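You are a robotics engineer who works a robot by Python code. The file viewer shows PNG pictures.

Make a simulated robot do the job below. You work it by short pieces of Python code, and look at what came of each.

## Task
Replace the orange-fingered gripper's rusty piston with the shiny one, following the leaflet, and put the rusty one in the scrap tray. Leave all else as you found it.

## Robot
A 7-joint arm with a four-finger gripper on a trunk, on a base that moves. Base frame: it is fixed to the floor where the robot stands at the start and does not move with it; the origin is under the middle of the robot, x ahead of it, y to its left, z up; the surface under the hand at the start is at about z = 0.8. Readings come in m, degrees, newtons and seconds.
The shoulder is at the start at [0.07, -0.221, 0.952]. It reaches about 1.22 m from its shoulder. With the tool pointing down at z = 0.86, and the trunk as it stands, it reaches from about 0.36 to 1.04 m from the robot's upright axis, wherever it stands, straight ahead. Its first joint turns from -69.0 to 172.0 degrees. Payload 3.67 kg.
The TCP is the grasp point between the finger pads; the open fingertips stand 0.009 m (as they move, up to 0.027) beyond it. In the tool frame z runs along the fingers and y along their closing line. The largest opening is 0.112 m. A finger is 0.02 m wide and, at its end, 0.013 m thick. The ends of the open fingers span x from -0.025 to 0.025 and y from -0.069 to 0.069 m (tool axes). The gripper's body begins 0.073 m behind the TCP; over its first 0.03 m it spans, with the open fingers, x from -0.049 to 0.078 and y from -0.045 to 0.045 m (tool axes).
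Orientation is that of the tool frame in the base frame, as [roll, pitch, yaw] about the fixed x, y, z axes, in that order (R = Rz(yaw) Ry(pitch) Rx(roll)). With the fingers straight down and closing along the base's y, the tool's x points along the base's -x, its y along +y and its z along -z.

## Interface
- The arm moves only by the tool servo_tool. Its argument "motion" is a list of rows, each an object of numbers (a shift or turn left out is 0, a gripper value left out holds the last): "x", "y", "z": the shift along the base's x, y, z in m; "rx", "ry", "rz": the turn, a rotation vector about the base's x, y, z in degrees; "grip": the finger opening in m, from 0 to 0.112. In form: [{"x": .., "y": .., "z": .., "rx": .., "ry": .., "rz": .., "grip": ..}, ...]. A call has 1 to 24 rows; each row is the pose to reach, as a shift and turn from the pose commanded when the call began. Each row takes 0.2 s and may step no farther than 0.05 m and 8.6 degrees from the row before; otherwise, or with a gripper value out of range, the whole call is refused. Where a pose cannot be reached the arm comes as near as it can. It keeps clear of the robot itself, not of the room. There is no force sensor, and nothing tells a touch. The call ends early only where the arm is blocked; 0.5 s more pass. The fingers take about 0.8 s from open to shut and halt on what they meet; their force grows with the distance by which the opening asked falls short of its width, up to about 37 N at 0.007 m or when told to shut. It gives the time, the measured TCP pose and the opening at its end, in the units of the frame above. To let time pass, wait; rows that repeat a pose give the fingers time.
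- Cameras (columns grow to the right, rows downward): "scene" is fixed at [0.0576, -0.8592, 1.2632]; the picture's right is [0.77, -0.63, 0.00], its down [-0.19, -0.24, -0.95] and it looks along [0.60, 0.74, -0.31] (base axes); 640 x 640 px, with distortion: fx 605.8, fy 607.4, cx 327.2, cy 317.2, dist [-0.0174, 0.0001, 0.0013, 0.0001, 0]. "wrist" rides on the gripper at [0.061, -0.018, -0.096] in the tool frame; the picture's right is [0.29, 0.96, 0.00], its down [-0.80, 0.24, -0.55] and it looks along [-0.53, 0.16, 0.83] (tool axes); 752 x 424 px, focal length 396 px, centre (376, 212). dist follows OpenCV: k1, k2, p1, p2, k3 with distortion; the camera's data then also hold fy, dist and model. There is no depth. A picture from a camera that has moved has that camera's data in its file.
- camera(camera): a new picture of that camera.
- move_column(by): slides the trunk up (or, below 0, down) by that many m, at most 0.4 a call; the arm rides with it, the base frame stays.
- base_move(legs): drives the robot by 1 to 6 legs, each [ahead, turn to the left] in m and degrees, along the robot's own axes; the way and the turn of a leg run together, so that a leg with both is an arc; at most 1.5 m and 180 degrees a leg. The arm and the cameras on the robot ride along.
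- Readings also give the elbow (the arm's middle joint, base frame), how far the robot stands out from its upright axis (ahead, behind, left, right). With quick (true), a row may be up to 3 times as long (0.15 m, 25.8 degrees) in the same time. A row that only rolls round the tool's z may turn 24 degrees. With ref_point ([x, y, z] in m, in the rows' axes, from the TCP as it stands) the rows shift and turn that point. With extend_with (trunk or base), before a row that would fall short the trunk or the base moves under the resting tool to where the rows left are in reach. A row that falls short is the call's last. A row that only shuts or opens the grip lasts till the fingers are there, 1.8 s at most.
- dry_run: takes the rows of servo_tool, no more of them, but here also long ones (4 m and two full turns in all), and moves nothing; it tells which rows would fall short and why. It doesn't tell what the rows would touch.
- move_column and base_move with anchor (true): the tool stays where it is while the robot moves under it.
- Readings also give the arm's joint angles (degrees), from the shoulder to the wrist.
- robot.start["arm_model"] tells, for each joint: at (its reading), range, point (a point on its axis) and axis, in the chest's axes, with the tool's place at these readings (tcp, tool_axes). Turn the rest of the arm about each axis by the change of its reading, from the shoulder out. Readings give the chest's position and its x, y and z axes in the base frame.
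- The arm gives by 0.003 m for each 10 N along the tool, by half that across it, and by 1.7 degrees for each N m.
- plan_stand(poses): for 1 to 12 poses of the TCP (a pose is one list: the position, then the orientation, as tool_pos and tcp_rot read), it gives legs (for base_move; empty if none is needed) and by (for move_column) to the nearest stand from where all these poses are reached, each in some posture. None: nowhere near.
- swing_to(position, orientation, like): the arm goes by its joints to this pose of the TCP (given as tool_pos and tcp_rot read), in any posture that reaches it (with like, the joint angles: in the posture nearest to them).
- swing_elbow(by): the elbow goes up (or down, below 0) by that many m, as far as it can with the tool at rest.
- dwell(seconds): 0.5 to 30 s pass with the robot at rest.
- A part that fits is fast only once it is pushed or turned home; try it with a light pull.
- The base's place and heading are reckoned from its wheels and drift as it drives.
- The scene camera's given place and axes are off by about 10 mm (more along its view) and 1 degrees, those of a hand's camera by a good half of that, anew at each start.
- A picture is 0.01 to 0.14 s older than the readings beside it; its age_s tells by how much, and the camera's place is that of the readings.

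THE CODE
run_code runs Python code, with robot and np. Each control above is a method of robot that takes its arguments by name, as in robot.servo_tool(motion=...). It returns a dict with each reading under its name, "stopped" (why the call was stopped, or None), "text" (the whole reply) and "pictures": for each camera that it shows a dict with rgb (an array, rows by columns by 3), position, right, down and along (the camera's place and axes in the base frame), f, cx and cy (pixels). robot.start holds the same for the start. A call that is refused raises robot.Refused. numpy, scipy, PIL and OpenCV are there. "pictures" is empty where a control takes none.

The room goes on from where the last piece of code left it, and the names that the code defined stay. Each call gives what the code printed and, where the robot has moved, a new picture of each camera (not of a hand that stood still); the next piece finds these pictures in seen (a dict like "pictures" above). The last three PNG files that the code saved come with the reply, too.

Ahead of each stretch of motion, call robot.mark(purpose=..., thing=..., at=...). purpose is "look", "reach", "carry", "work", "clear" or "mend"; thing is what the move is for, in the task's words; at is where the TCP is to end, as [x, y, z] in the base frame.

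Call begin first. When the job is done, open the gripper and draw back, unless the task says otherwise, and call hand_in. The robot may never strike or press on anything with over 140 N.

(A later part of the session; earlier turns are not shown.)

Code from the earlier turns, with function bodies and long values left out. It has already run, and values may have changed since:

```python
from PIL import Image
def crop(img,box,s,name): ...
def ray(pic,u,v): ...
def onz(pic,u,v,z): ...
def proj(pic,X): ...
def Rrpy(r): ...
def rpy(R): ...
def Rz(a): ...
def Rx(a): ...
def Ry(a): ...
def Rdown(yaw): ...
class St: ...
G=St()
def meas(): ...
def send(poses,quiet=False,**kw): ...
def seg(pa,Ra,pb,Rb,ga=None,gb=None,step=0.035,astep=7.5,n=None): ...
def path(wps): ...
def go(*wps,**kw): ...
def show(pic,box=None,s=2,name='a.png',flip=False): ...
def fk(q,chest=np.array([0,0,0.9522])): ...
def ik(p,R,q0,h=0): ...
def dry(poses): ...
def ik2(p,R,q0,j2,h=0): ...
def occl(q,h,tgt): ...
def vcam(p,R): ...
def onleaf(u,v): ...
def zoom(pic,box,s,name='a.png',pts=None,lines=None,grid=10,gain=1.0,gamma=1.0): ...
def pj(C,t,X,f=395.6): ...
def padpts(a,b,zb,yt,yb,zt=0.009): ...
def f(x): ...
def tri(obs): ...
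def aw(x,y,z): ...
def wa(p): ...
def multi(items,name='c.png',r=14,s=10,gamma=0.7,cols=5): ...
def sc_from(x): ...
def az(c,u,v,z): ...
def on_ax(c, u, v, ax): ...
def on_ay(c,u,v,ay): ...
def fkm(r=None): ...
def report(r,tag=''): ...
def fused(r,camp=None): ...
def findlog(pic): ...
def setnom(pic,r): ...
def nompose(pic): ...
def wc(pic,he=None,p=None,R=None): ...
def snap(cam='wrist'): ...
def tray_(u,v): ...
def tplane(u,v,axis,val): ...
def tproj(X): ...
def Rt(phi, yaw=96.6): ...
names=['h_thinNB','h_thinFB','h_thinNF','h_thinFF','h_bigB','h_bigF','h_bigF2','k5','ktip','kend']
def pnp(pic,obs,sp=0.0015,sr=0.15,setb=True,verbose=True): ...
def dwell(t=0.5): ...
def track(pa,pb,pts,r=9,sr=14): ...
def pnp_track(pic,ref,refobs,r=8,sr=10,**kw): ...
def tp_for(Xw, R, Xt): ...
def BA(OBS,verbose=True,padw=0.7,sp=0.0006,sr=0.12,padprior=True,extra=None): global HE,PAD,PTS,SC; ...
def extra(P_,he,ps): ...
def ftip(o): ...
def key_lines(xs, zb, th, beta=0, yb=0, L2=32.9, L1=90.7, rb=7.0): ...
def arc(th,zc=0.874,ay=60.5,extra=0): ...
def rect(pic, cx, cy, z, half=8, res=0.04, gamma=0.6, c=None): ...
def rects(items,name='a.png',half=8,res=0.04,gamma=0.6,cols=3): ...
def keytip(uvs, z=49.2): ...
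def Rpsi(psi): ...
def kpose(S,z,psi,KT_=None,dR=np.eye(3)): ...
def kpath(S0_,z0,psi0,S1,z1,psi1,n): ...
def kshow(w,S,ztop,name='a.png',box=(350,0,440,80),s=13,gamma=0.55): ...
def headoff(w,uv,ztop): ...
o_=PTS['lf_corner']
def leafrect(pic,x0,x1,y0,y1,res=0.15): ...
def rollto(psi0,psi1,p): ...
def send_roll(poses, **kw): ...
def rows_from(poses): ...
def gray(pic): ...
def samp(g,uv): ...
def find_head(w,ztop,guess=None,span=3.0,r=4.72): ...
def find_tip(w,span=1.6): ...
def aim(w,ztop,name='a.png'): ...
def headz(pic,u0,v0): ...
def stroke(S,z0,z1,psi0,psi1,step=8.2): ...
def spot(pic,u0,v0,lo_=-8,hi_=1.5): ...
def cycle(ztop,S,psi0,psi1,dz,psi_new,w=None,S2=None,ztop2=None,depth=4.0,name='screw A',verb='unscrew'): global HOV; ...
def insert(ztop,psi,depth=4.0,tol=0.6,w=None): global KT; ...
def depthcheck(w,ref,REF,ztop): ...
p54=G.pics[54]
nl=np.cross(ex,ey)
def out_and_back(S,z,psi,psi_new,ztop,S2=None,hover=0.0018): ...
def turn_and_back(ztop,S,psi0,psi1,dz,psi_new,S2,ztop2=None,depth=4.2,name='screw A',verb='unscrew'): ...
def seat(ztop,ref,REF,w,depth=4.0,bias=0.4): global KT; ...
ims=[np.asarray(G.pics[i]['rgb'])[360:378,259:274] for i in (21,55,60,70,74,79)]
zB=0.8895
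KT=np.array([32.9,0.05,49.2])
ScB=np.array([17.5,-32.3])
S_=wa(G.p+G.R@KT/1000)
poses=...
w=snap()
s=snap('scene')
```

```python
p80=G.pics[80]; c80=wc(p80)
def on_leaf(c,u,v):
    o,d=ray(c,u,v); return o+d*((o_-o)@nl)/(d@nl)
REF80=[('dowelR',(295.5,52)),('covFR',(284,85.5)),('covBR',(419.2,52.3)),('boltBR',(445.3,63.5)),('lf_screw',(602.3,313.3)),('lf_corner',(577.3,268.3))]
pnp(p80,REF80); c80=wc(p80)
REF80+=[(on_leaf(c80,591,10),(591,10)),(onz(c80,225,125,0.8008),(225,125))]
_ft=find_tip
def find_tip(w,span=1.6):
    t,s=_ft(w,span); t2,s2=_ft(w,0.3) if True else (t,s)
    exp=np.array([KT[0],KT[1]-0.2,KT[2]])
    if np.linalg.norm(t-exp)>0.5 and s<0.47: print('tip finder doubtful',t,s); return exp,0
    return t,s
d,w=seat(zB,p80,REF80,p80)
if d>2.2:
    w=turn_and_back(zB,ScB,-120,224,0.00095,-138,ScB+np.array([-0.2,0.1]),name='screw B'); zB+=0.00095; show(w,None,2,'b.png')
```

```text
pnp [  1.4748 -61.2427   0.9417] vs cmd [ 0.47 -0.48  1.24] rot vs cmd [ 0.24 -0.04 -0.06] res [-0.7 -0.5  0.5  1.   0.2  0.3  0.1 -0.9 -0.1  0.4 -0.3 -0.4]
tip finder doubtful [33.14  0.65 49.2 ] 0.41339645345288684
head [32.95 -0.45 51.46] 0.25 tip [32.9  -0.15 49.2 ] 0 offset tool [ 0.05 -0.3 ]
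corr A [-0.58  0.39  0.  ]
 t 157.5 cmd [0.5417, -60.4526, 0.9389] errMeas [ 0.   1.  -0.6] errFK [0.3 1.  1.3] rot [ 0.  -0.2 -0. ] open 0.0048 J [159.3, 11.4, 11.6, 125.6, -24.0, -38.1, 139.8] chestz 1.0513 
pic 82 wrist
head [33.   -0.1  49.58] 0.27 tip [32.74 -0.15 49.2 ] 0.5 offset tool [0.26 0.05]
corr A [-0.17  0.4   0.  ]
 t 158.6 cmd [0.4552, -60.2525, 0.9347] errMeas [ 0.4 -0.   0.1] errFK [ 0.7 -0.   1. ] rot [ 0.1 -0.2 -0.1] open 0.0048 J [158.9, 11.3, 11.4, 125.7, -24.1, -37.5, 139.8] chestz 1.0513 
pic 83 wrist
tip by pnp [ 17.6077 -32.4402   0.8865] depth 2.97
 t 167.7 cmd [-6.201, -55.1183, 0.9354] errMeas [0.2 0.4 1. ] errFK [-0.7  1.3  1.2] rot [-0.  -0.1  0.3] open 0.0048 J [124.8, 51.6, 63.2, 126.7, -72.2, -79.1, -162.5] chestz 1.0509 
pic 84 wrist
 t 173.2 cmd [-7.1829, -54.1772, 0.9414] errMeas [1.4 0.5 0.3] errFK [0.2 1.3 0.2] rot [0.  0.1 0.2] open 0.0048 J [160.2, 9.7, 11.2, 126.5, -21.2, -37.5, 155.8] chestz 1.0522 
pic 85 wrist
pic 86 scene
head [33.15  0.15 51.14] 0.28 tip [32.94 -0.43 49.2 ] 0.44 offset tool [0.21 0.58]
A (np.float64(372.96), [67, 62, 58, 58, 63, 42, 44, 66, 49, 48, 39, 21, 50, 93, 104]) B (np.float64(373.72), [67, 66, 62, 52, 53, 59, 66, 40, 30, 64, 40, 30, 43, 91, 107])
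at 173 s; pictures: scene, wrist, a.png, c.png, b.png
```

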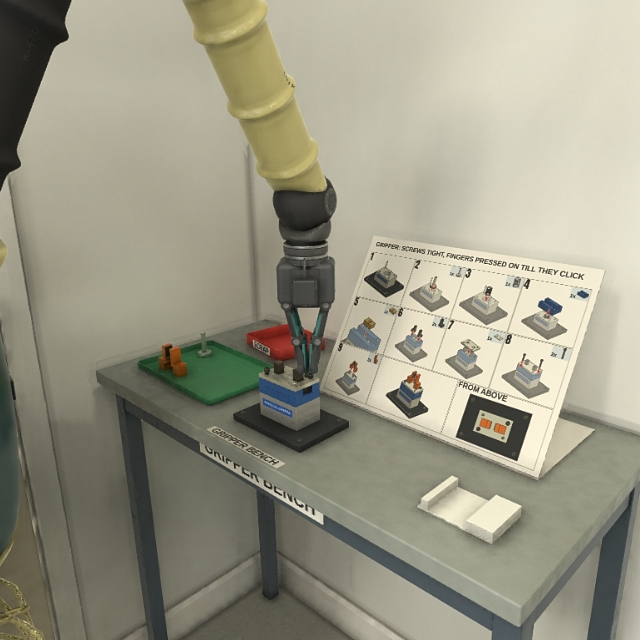

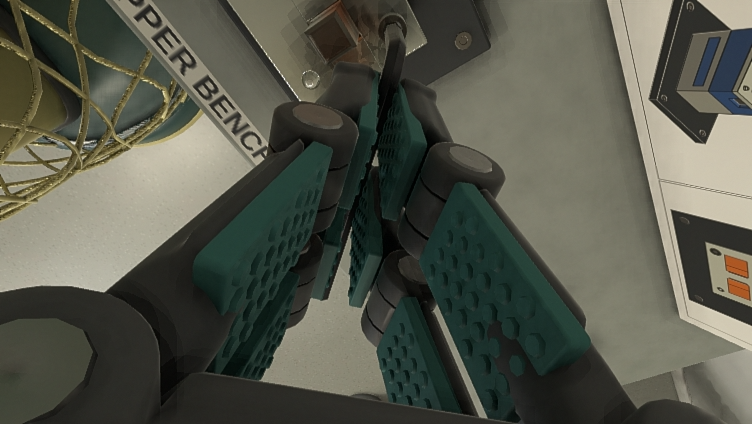

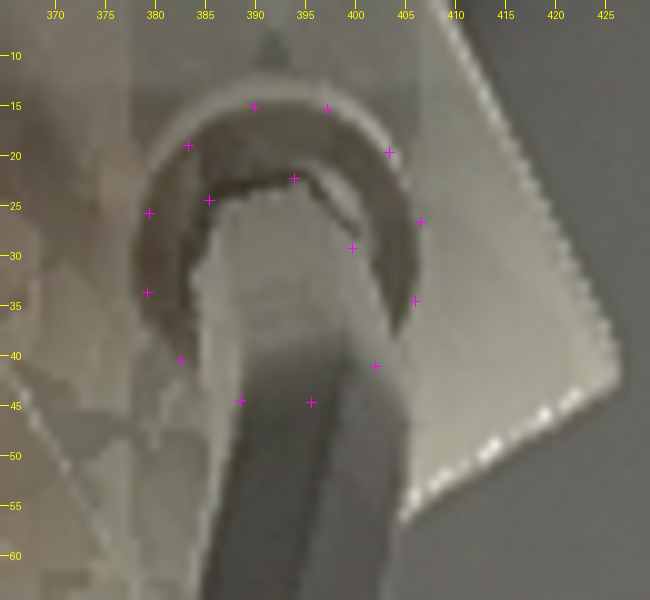

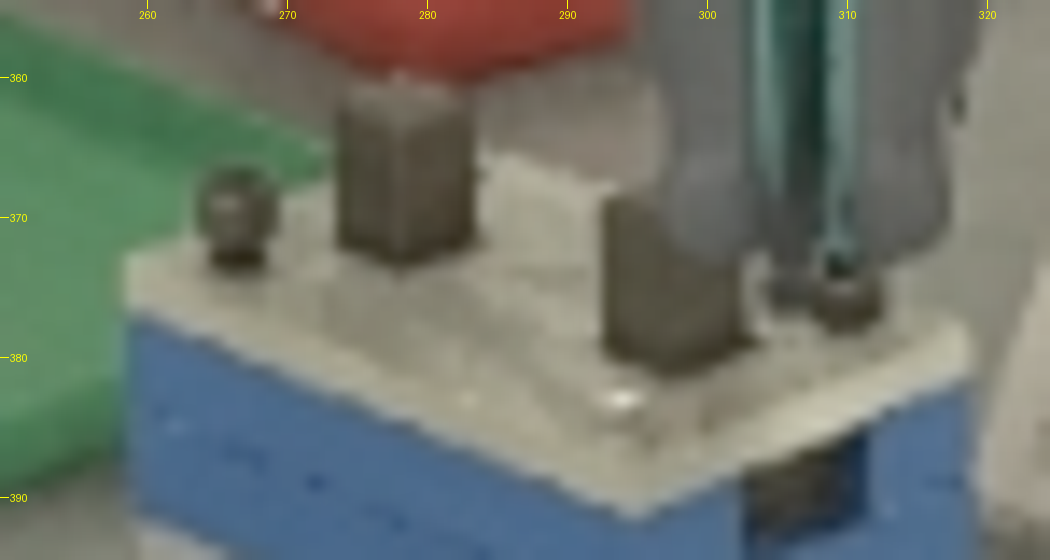

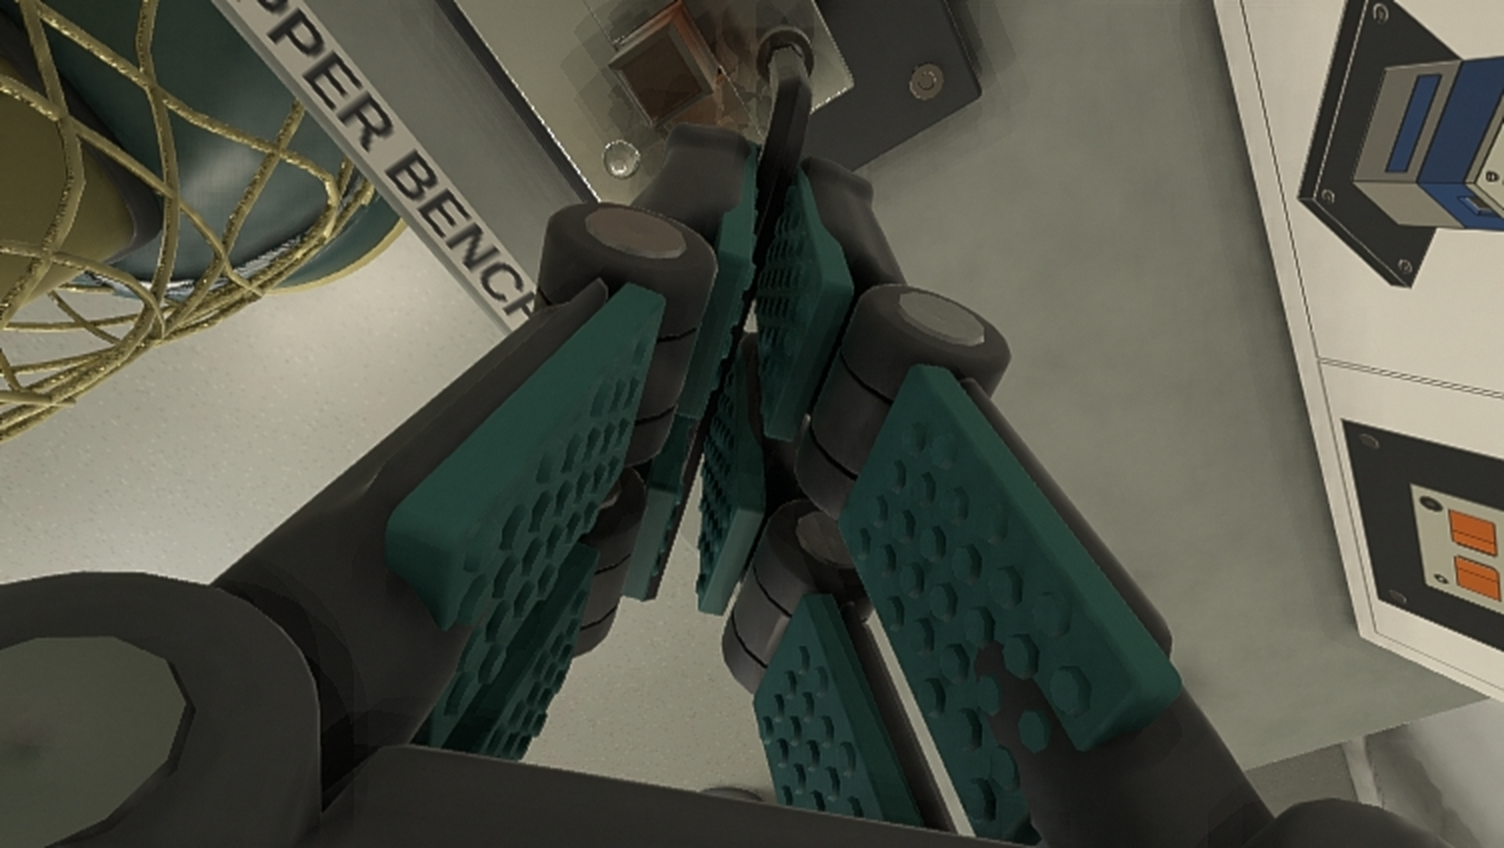

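```python
p85=G.pics[85]
REF85=[('dowelR',(310.3,79.7)),('covBR',(426.7,42)),('boltBR',(463,40.3)),('lf_screw',(715.5,252)),('lf_corner',(671.3,209.8))]
pnp(p85,REF85); c85=wc(p85)
REF85+=[(on_leaf(c85,690,7),(690,7)),(onz(c85,212,88,0.8008),(212,88))]
def bcols(s):
    g=np.asarray(s['rgb']).astype(float)[...,0]
    print('c308',g[369:381,308].astype(int).tolist(),'c312',g[369:381,312].astype(int).tolist())
bcols(G.pics[79]); bcols(G.pics[86])
w=p85
for k in range(2):
    d,w=seat(zB,p85,REF85,w)
    if d<2.2: print('not seated'); break
    HOV=wa(G.p+G.R@KT/1000)[:2]; print(HOV)
    w=turn_and_back(zB,ScB,-138,224,0.001,-138,HOV,name='screw B'); zB+=0.001; bcols(G.pics[-1])
```

```text
pnp [ -6.6523 -54.6544   0.9418] vs cmd [ 0.53 -0.48  0.37] rot vs cmd [0.26 0.21 0.14] res [-0.3  0.4  0.5 -0.   0.1 -0.4  0.   0.3 -0.4 -0.5]
c308 [116, 114, 113, 114, 101, 65, 59, 47, 35, 46, 93, 111] c312 [117, 116, 114, 116, 100, 65, 63, 52, 44, 59, 103, 112]
c308 [35, 32, 30, 57, 62, 68, 48, 37, 37, 87, 107, 127] c312 [62, 60, 57, 54, 55, 62, 52, 42, 39, 87, 105, 106]
head [33.15  0.15 51.14] 0.28 tip [32.94 -0.43 49.2 ] 0.44 offset tool [0.21 0.58]
corr A [0.28 0.01 0.  ]
 t 174.3 cmd [-7.0447, -54.1739, 0.9356] errMeas [ 1.4 -0.6 -0.3] errFK [-0.   0.2  1.1] rot [0.  0.2 0.3] open 0.0048 J [160.1, 7.7, 9.8, 126.6, -17.8, -36.3, 152.4] chestz 1.0518 
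pic 87 wrist
tip by pnp [ 17.5412 -32.292    0.8877] depth 2.71
[ 17.2806 -31.9618]
 t 184.1 cmd [-6.0353, -55.3475, 0.9364] errMeas [0.8 0.1 0.2] errFK [-1.1  1.6 -0.4] rot [ 0.1 -0.2 -0. ] open 0.0048 J [124.5, 51.8, 63.5, 126.8, -72.4, -79.1, -162.1] chestz 1.0544 
pic 88 wrist
 t 189.9 cmd [-7.0447, -54.1739, 0.9424] errMeas [0.8 0.  1.1] errFK [0.4 0.6 0.9] rot [ 0.1 -0.1  0.2] open 0.0048 J [160.7, 8.2, 10.1, 126.5, -18.2, -36.9, 152.9] chestz 1.0514 
pic 89 wrist
pic 90 scene
head [33.24  0.32 51.51] 0.28 tip [32.94 -0.63 49.2 ] 0.5 offset tool [0.3  0.95]
A (np.float64(372.96), [67, 63, 59, 58, 63, 41, 44, 66, 48, 47, 39, 24, 51, 92, 104]) B (np.float64(372.88), [64, 56, 53, 57, 59, 64, 44, 20, 57, 48, 41, 30, 42, 88, 105])
c308 [76, 60, 46, 45, 51, 49, 39, 36, 60, 100, 105, 125] c312 [62, 60, 60, 61, 62, 51, 48, 39, 46, 82, 103, 103]
head [33.24  0.32 51.51] 0.28 tip [32.94 -0.63 49.2 ] 0.5 offset tool [0.3  0.95]
corr A [ 0.59 -0.21  0.  ]
 t 190.8 cmd [-6.7492, -54.2779, 0.9366] errMeas [-0.2  0.  -0.4] errFK [0.  1.  0.5] rot [0.1 0.1 0.3] open 0.0048 J [160.1, 7.9, 10.0, 126.6, -18.2, -36.3, 152.8] chestz 1.0515 
pic 91 wrist
tip by pnp [ 17.6619 -32.142    0.8889] depth 2.6
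[ 17.4423 -31.9171]
 t 200.8 cmd [-5.8963, -55.4914, 0.9374] errMeas [-1.1  0.8 -0.8] errFK [-0.6  1.   1.2] rot [ 0.1 -0.3  0. ] open 0.0048 J [124.6, 51.9, 63.7, 126.7, -72.3, -79.3, -162.3] chestz 1.0509 
pic 92 wrist
 t 206.4 cmd [-6.7492, -54.2779, 0.9434] errMeas [ 1.3 -0.5 -0.5] errFK [0.5 0.2 0.7] rot [-0.2 -0.   0. ] open 0.0048 J [160.6, 8.8, 10.6, 126.4, -19.8, -37.4, 154.6] chestz 1.051 
pic 93 wrist
pic 94 scene
tip finder doubtful [33.46 -0.27 49.2 ] 0.4426658207019463
head [33.09 -0.98 51.06] 0.24 tip [32.94 -0.63 49.2 ] 0 offset tool [ 0.15 -0.35]
A (np.float64(372.98), [68, 61, 58, 58, 63, 42, 44, 66, 49, 47, 40, 23, 50, 92, 105]) B (np.float64(372.18), [55, 54, 54, 53, 71, 64, 21, 37, 49, 44, 40, 28, 42, 95, 107])
c308 [26, 36, 49, 71, 84, 78, 42, 50, 82, 113, 106, 116] c312 [54, 52, 50, 49, 47, 45, 45, 50, 64, 88, 106, 105]
at 206 s; pictures: scene, wrist, b.png, a.png, c.png
```

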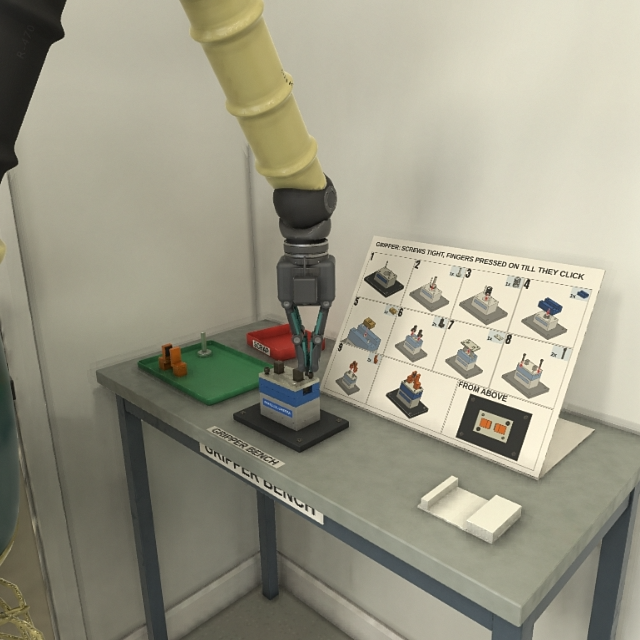

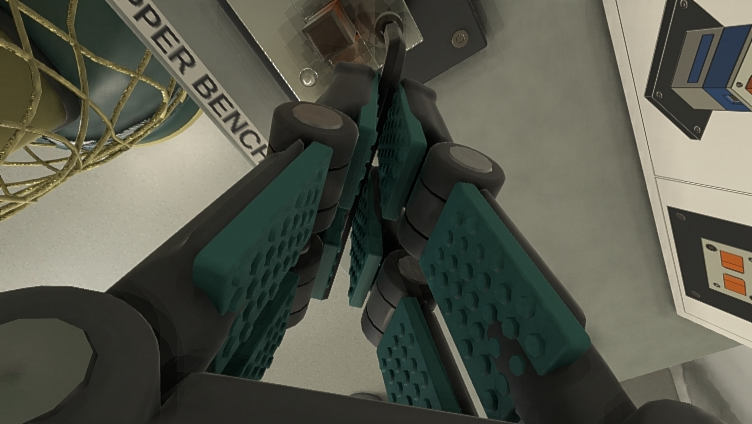

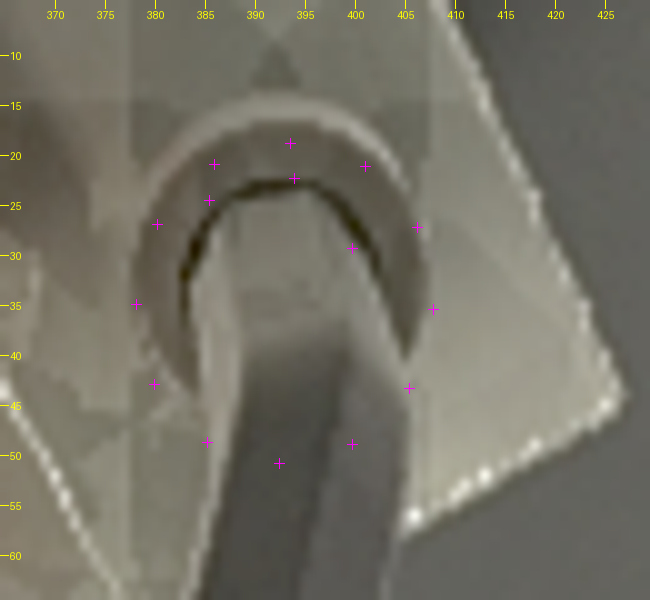

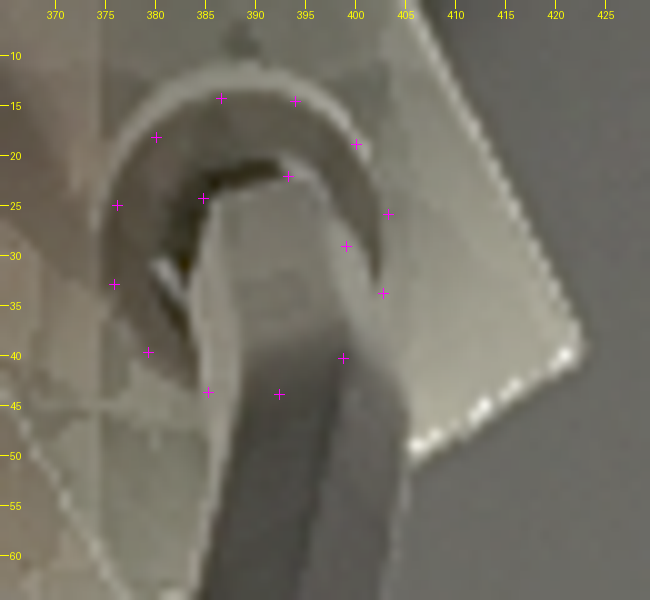

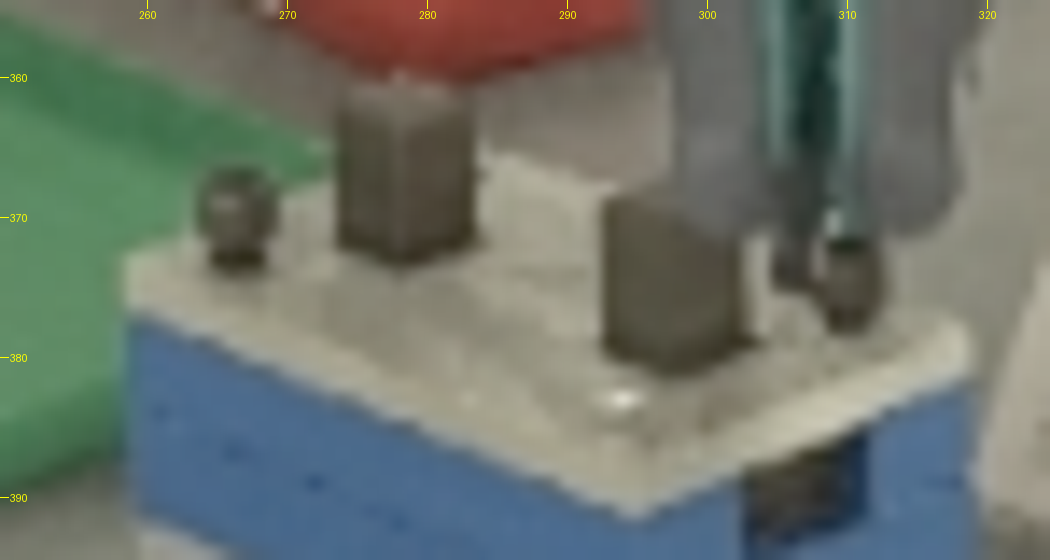

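```python
for k in range(2):
    d,w=seat(zB,p85,REF85,w)
    if d<2.1: print('not seated'); break
    HOV=0.5*(HOV+wa(G.p+G.R@KT/1000)[:2]); print(HOV)
    if k==0:
        w=turn_and_back(zB,ScB,-138,224,0.001,-138,HOV,name='screw B'); zB+=0.001; bcols(G.pics[-1])
    else:
        robot.mark(purpose='work',thing='screw B: unscrew with the hex key',at=kpose(ScB,zB-0.0037,100)[0].tolist())
        w2=stroke(ScB,zB-0.0042,zB-0.0037,-138,90)
        send(kpath(ScB,zB-0.0037,90,ScB,zB+0.004,90,2)+kpath(ScB,zB+0.004,90,ScB,0.912,90,1))
        w=snap(); s=snap('scene'); bcols(s); print(spot(s,310,374,-8,6),spot(s,266.3,370,-8,6)); zoom(s,(250,355,325,395),14,'c.png',gamma=0.7)
```

```text
tip finder doubtful [33.46 -0.27 49.2 ] 0.4426658207019463
head [33.09 -0.98 51.06] 0.24 tip [32.94 -0.63 49.2 ] 0 offset tool [ 0.15 -0.35]
corr A [-0.39  0.66  0.  ]
 t 207.1 cmd [-7.0615, -53.7517, 0.9418] errMeas [ 0.1 -0.4 -1. ] errFK [0.3 0.  0.9] rot [-0.1 -0.   0. ] open 0.0048 J [160.5, 8.8, 10.6, 126.5, -19.8, -37.2, 154.6] chestz 1.051 
pic 95 wrist
head [33.39 -0.43 49.36] 0.27 tip [33.14 -0.43 49.2 ] 0.5 offset tool [0.25 0.  ]
corr A [-0.08  0.46  0.  ]
 t 208.1 cmd [-7.1024, -53.5194, 0.9376] errMeas [-0.3 -0.4  0.2] errFK [-0.5 -0.2  1.2] rot [-0.1  0.   0.1] open 0.0048 J [160.2, 8.7, 10.5, 126.7, -19.8, -36.7, 154.5] chestz 1.051 
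pic 96 wrist
tip by pnp [ 17.3358 -32.1683   0.8899] depth 2.54
[ 17.2657 -31.5379]
 t 217.8 cmd [-5.8963, -55.4914, 0.9384] errMeas [ 0.3  1.1 -0. ] errFK [-0.5  0.8  1.4] rot [ 0.2 -0.   0.4] open 0.0048 J [124.6, 51.9, 63.8, 126.5, -71.9, -79.5, -162.9] chestz 1.0518 
pic 97 wrist
 t 223.3 cmd [-6.9258, -53.8986, 0.9444] errMeas [-0.9  0.2 -0.7] errFK [0.5 1.1 0.9] rot [-0.1 -0.1  0.3] open 0.0048 J [160.6, 9.4, 11.1, 126.4, -20.7, -37.7, 155.3] chestz 1.0521 
pic 98 wrist
pic 99 scene
head [32.99  0.22 51.06] 0.27 tip [33.66  0.29 49.2 ] 0.47 offset tool [-0.67 -0.07]
A (np.float64(372.96), [67, 61, 59, 58, 64, 41, 44, 66, 48, 47, 40, 23, 51, 93, 104]) B (np.float64(371.96), [56, 54, 54, 58, 62, 45, 18, 46, 49, 45, 35, 22, 40, 98, 107])
c308 [39, 42, 28, 32, 38, 35, 38, 64, 100, 106, 113, 117] c312 [63, 63, 52, 37, 49, 54, 52, 61, 73, 89, 114, 110]
head [32.99  0.22 51.06] 0.27 tip [33.66  0.29 49.2 ] 0.47 offset tool [-0.67 -0.07]
corr A [-0.81 -0.1   0.  ]
 t 223.8 cmd [-7.5757, -53.9779, 0.9428] errMeas [2.  0.9 0.5] errFK [-0.3  1.8  0.5] rot [-0.1  0.   0.3] open 0.0048 J [160.5, 9.3, 11.1, 126.6, -20.7, -37.5, 155.4] chestz 1.0521 
pic 100 wrist
head [33.16  1.24 49.87] 0.28 tip [33.26 -0.63 49.2 ] 0.5 offset tool [-0.1   1.87]
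corr A [ 0.91 -1.16  0.  ]
 t 224.8 cmd [-7.1211, -54.5575, 0.9386] errMeas [-0.  -0.3  0. ] errFK [-0.6  0.6  0.6] rot [ 0.1 -0.2  0.3] open 0.0048 J [160.2, 9.4, 10.8, 126.8, -20.8, -36.7, 155.2] chestz 1.0521 
pic 101 wrist
tip by pnp [ 18.3505 -32.5833   0.8908] depth 2.61
[ 17.7434 -31.9683]
 t 231.0 cmd [17.99, 1.36, 0.939] errMeas [ 0.1  0.1 -0.2] errFK [0.  1.3 0.4] rot [-0.3 -0.1  0. ] open 0.0048 J [133.9, 38.9, 51.9, 123.2, -64.9, -67.8, -28.7] chestz 1.0526 
pic 102 wrist
 t 232.1 cmd [17.99, 1.36, 0.9612] errMeas [ 0.3 -1.4 -0.7] errFK [-0.9 -0.3  1.2] rot [-0.1  0.2 -0.2] open 0.0048 J [135.1, 39.6, 53.2, 122.5, -62.8, -70.0, -29.6] chestz 1.0521 
pic 103 wrist
pic 104 scene
c308 [113, 111, 86, 60, 59, 48, 46, 59, 74, 82, 104, 115] c312 [116, 116, 75, 49, 64, 64, 64, 95, 91, 105, 119, 111]
(np.float64(377.16), [104, 107, 109, 109, 106, 60, 34, 68, 57, 54, 43, 24, 41, 96, 106]) (np.float64(372.94), [68, 62, 59, 59, 66, 45, 47, 72, 53, 50, 43, 29, 58, 102, 114])
at 232 s; pictures: scene, wrist, a.png, d.png, c.png
```

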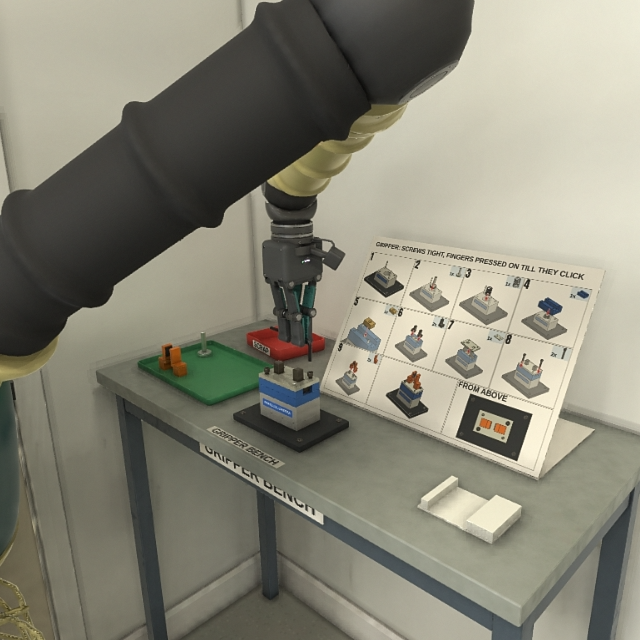

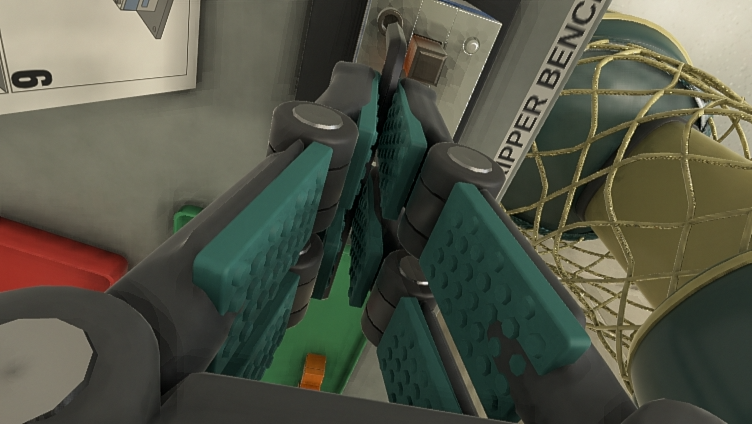

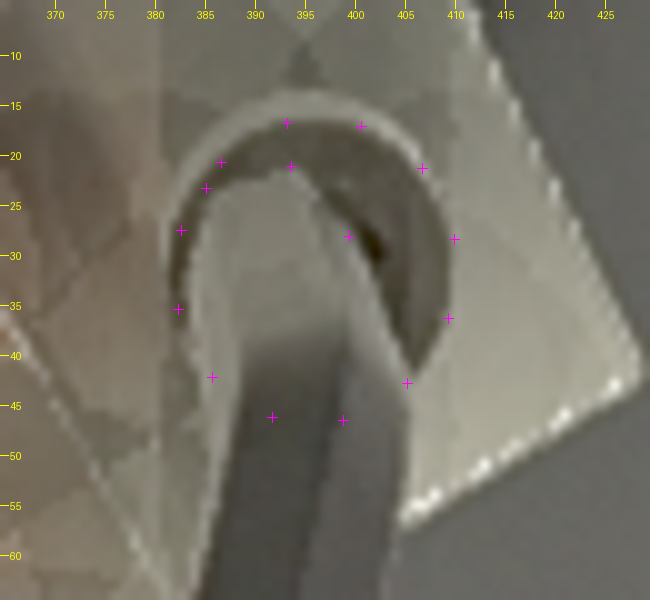

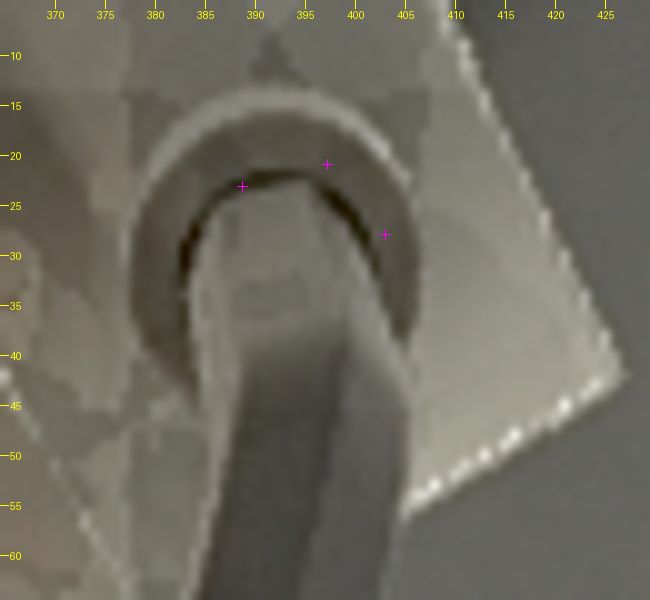

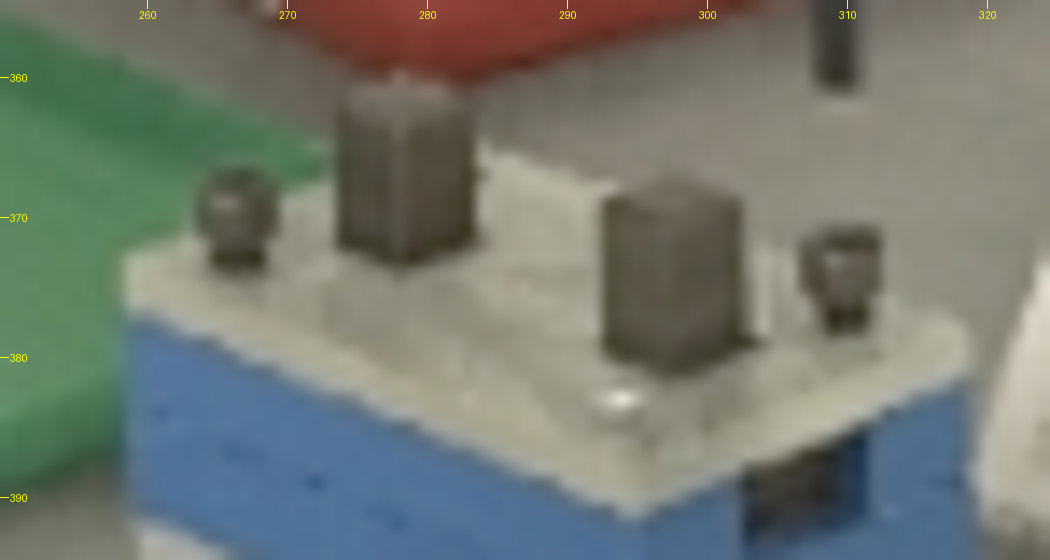

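```python
def lay(gam,dz=0,xc=9.3,zb=16.0):
    g=np.radians(gam); return tp_for(aw(xc-32.9*np.sin(g)+2.5*np.cos(g),-327.9,0.8167+(32.9*np.cos(g)+2.5*np.sin(g)+dz)/1000),Rt(30),[0,0,zb])
robot.mark(purpose='carry',thing='hex key back to its rest',at=lay(90).tolist())
go(dict(p=aw(5,-100,0.955),R=Rt(5),step=0.035),dict(p=aw(-12,-300,0.90),R=Rt(30),step=0.04),dict(p=lay(30,14),step=0.014),dict(p=lay(30,2.5),step=0.004))
w=snap(); s=snap('scene')
Ls,tip=key_lines(32.6,16.0,1,-1.2)
zoom(w,(270,0,500,200),5,'a.png',gamma=0.7,grid=20,pts=proj(wc(w),[PTS[n] for n in names[:7]]),lines=[tproj(L) for L in Ls[:7]])
zoom(s,(410,420,530,550),8,'b.png',gamma=0.8)
```

```text
t 235.5 cmd [-12.9849, -327.9, 0.8628] errMeas [ 0.1 -1.2 -1. ] errFK [-1.5  1.4  0.8] rot [-0.1  0.4  0. ] open 0.0048 J [147.3, 92.5, 34.4, 130.8, -107.3, -68.0, -54.3] chestz 1.0506 
pic 105 wrist
pic 106 scene
at 235 s; pictures: scene, wrist, a.png, b.png
```

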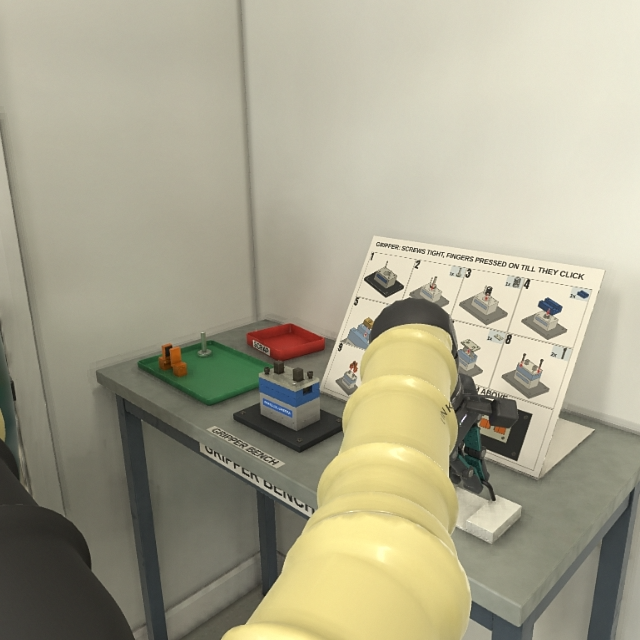

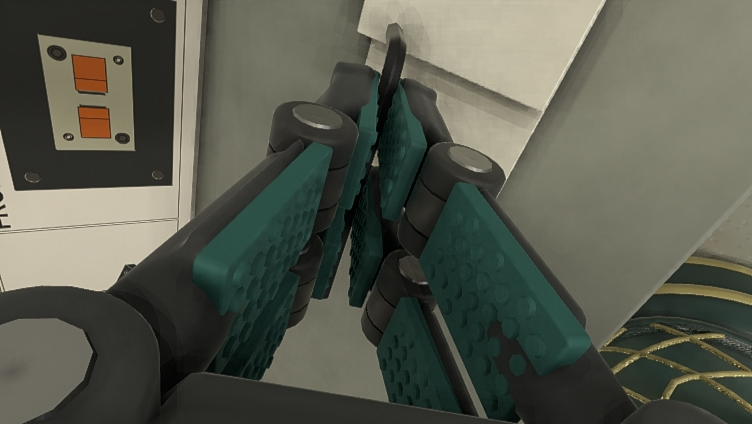

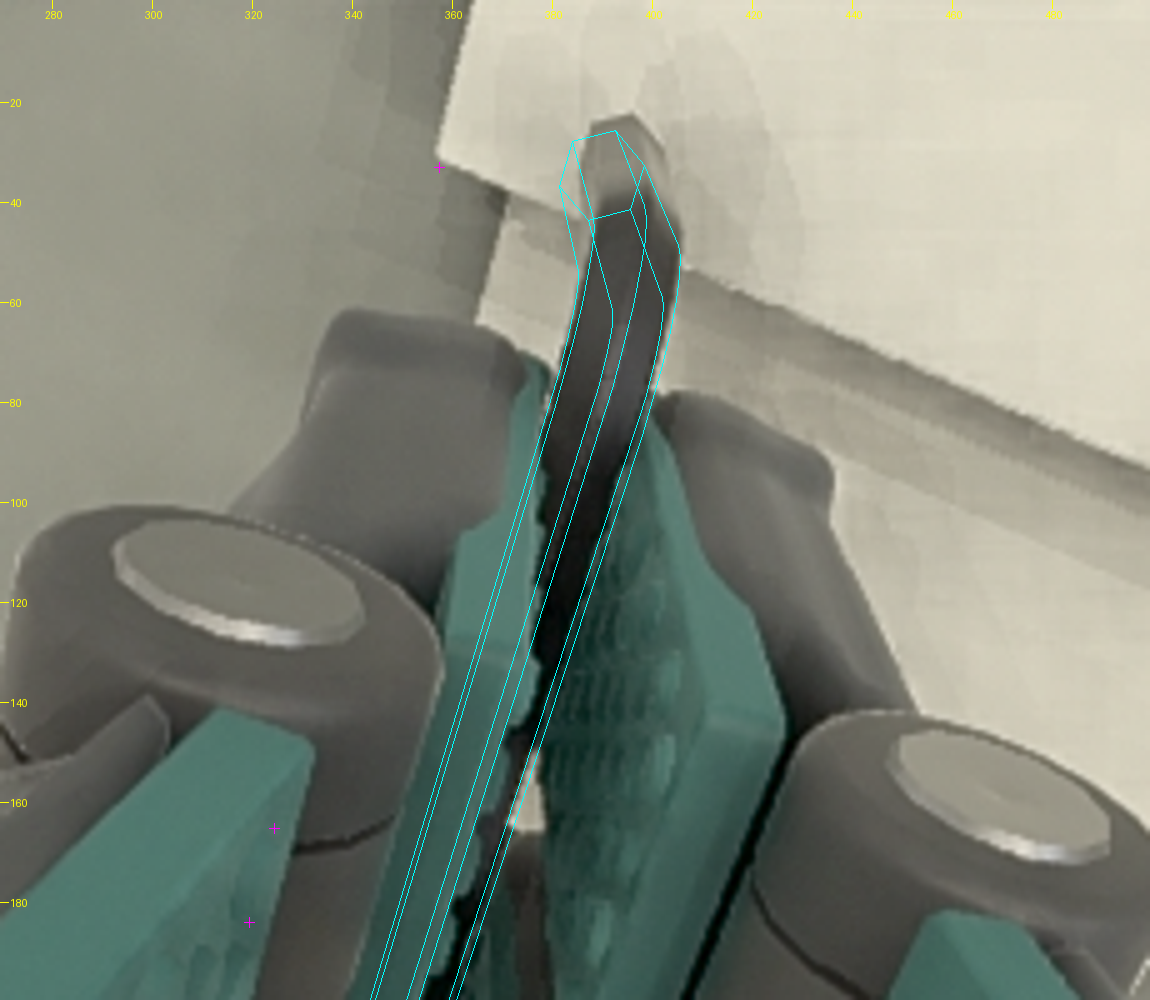

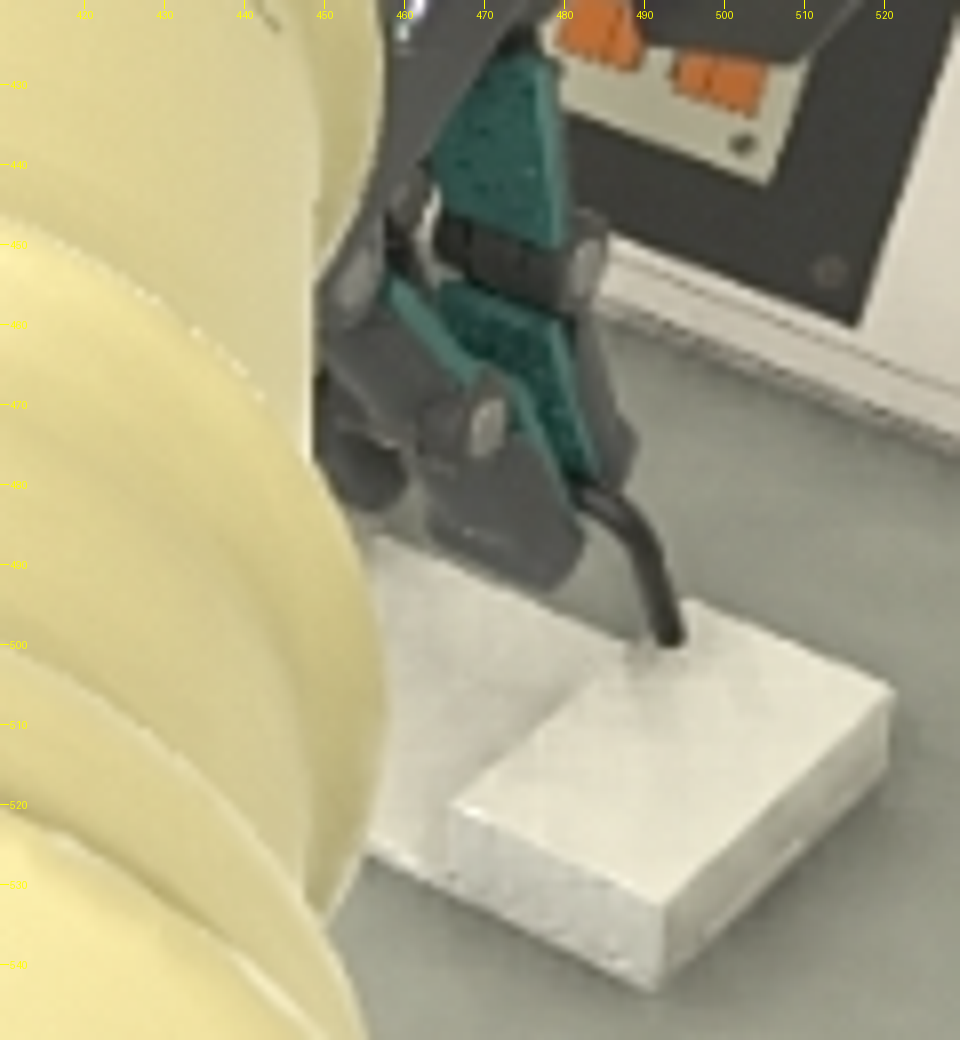

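```python
robot.mark(purpose='work',thing='hex key: roll it flat on its rest',at=lay(90).tolist())
send([(lay(30,0),Rt(30),None)]+[(lay(g,-0.8),Rt(30),None) for g in (33,38,43,48,53,58,63,68,72)])
w=snap(); s=snap('scene')
Ls,tip=key_lines(32.6,16.0,42,0)
zoom(w,(270,0,500,200),5,'a.png',gamma=0.7,grid=20,pts=proj(wc(w),[PTS[n] for n in names[:7]]),lines=[tproj(L) for L in Ls[:7]])
zoom(s,(410,420,530,550),8,'b.png',gamma=0.8)
```

```text
t 237.7 cmd [-29.2172, -327.9, 0.8423] errMeas [-0.6  0.7  1.5] errFK [-0.3  0.9  3.7] rot [-0.3 -0.1 -0. ] open 0.0061 J [146.4, 96.0, 34.4, 132.5, -110.2, -68.8, -55.0] chestz 1.0506 
pic 107 wrist
pic 108 scene
at 238 s; pictures: scene, wrist, a.png, b.png
```

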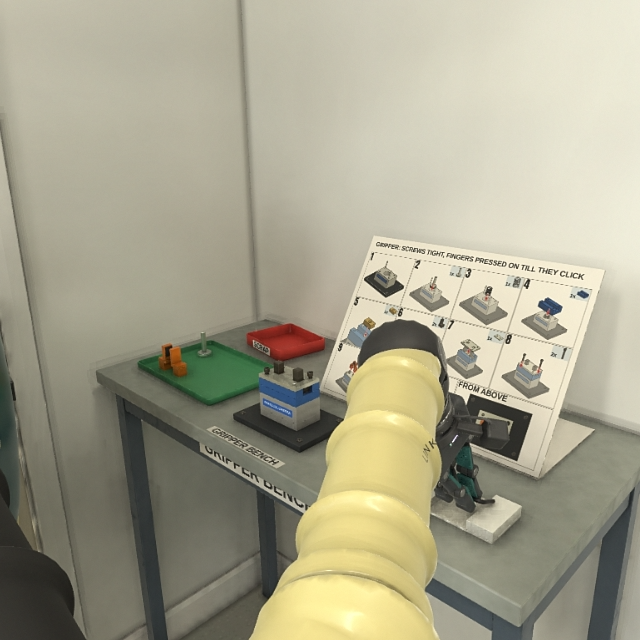

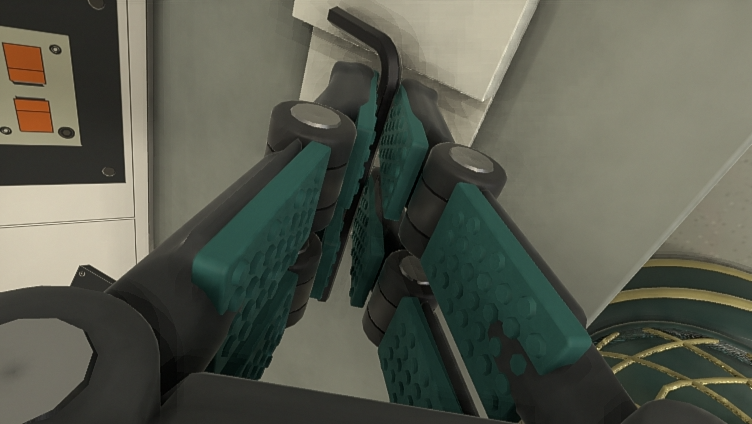

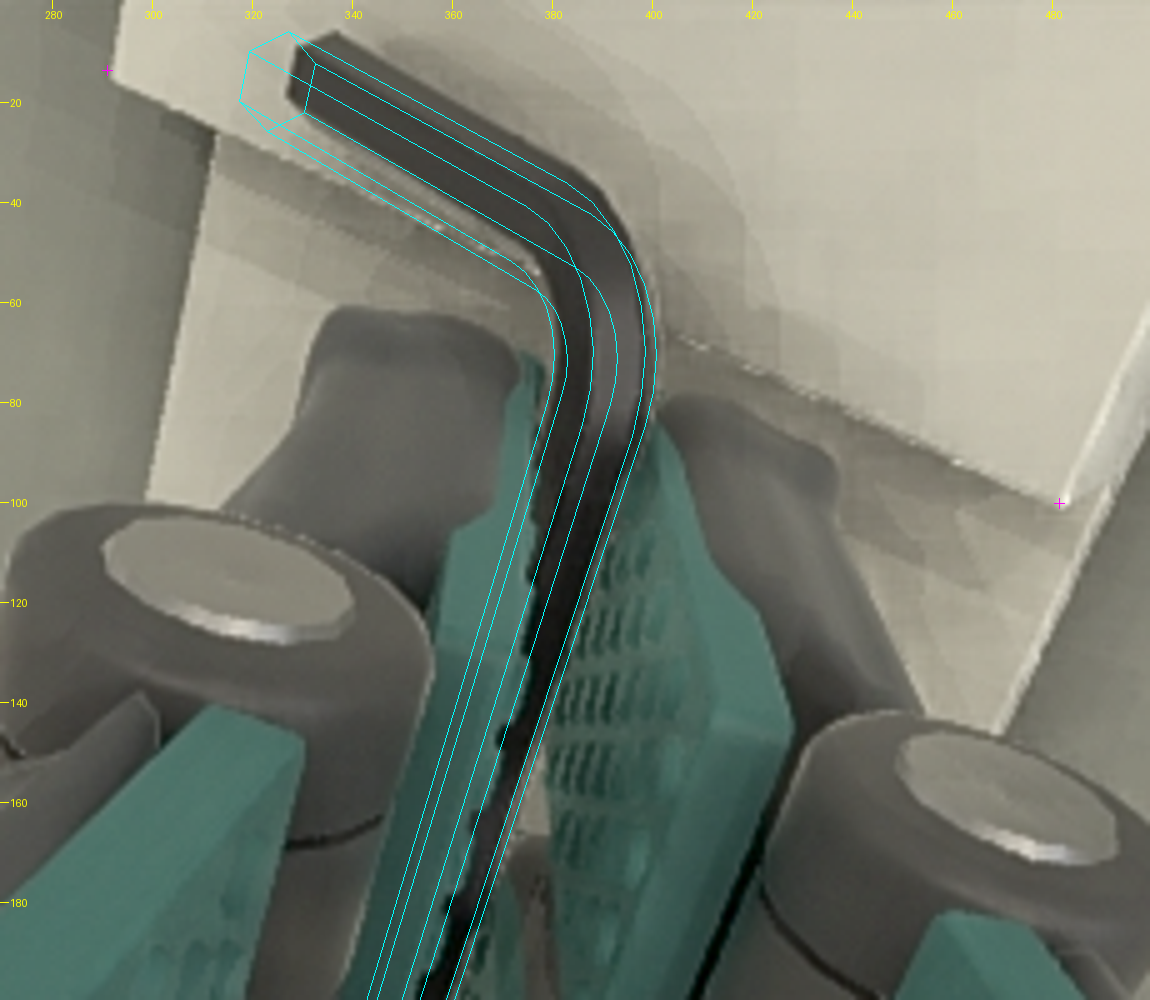

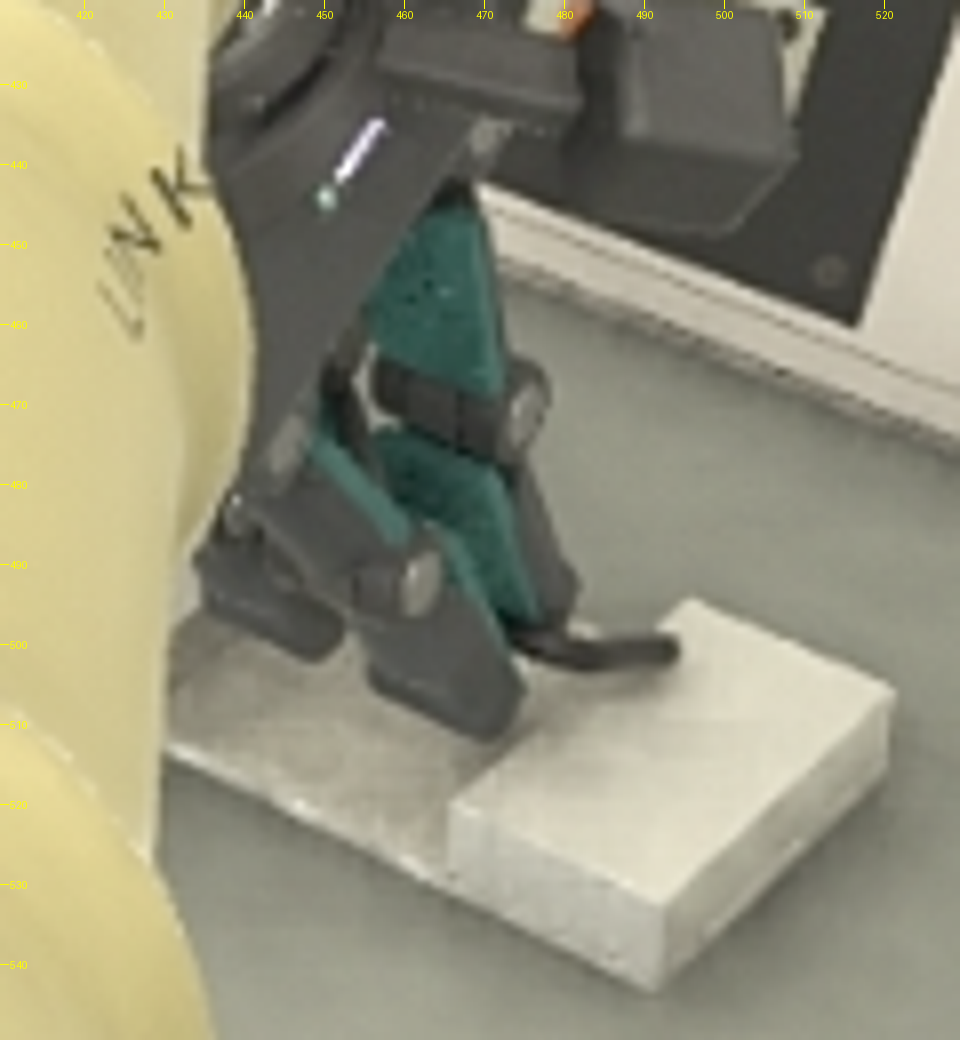

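```python
send([(lay(g,-0.5),Rt(30),None) for g in (76,80,84,87,90)])
w=snap()
Ls,tip=key_lines(32.6,16.0,60,0)
zoom(w,(270,0,500,310),3.5,'a.png',gamma=0.7,grid=20,pts=proj(wc(w),[PTS[n] for n in names[:7]]),lines=[tproj(L) for L in Ls])
```

```text
t 239.0 cmd [-31.6, -327.9, 0.8326] errMeas [-0.4 -0.9 -1.2] errFK [0.  0.6 2.1] rot [-0.   0.1  0. ] open 0.0052 J [145.7, 96.5, 33.8, 132.5, -111.0, -68.0, -55.1] chestz 1.0506 
pic 109 wrist
at 239 s; pictures: scene, wrist, a.png
```

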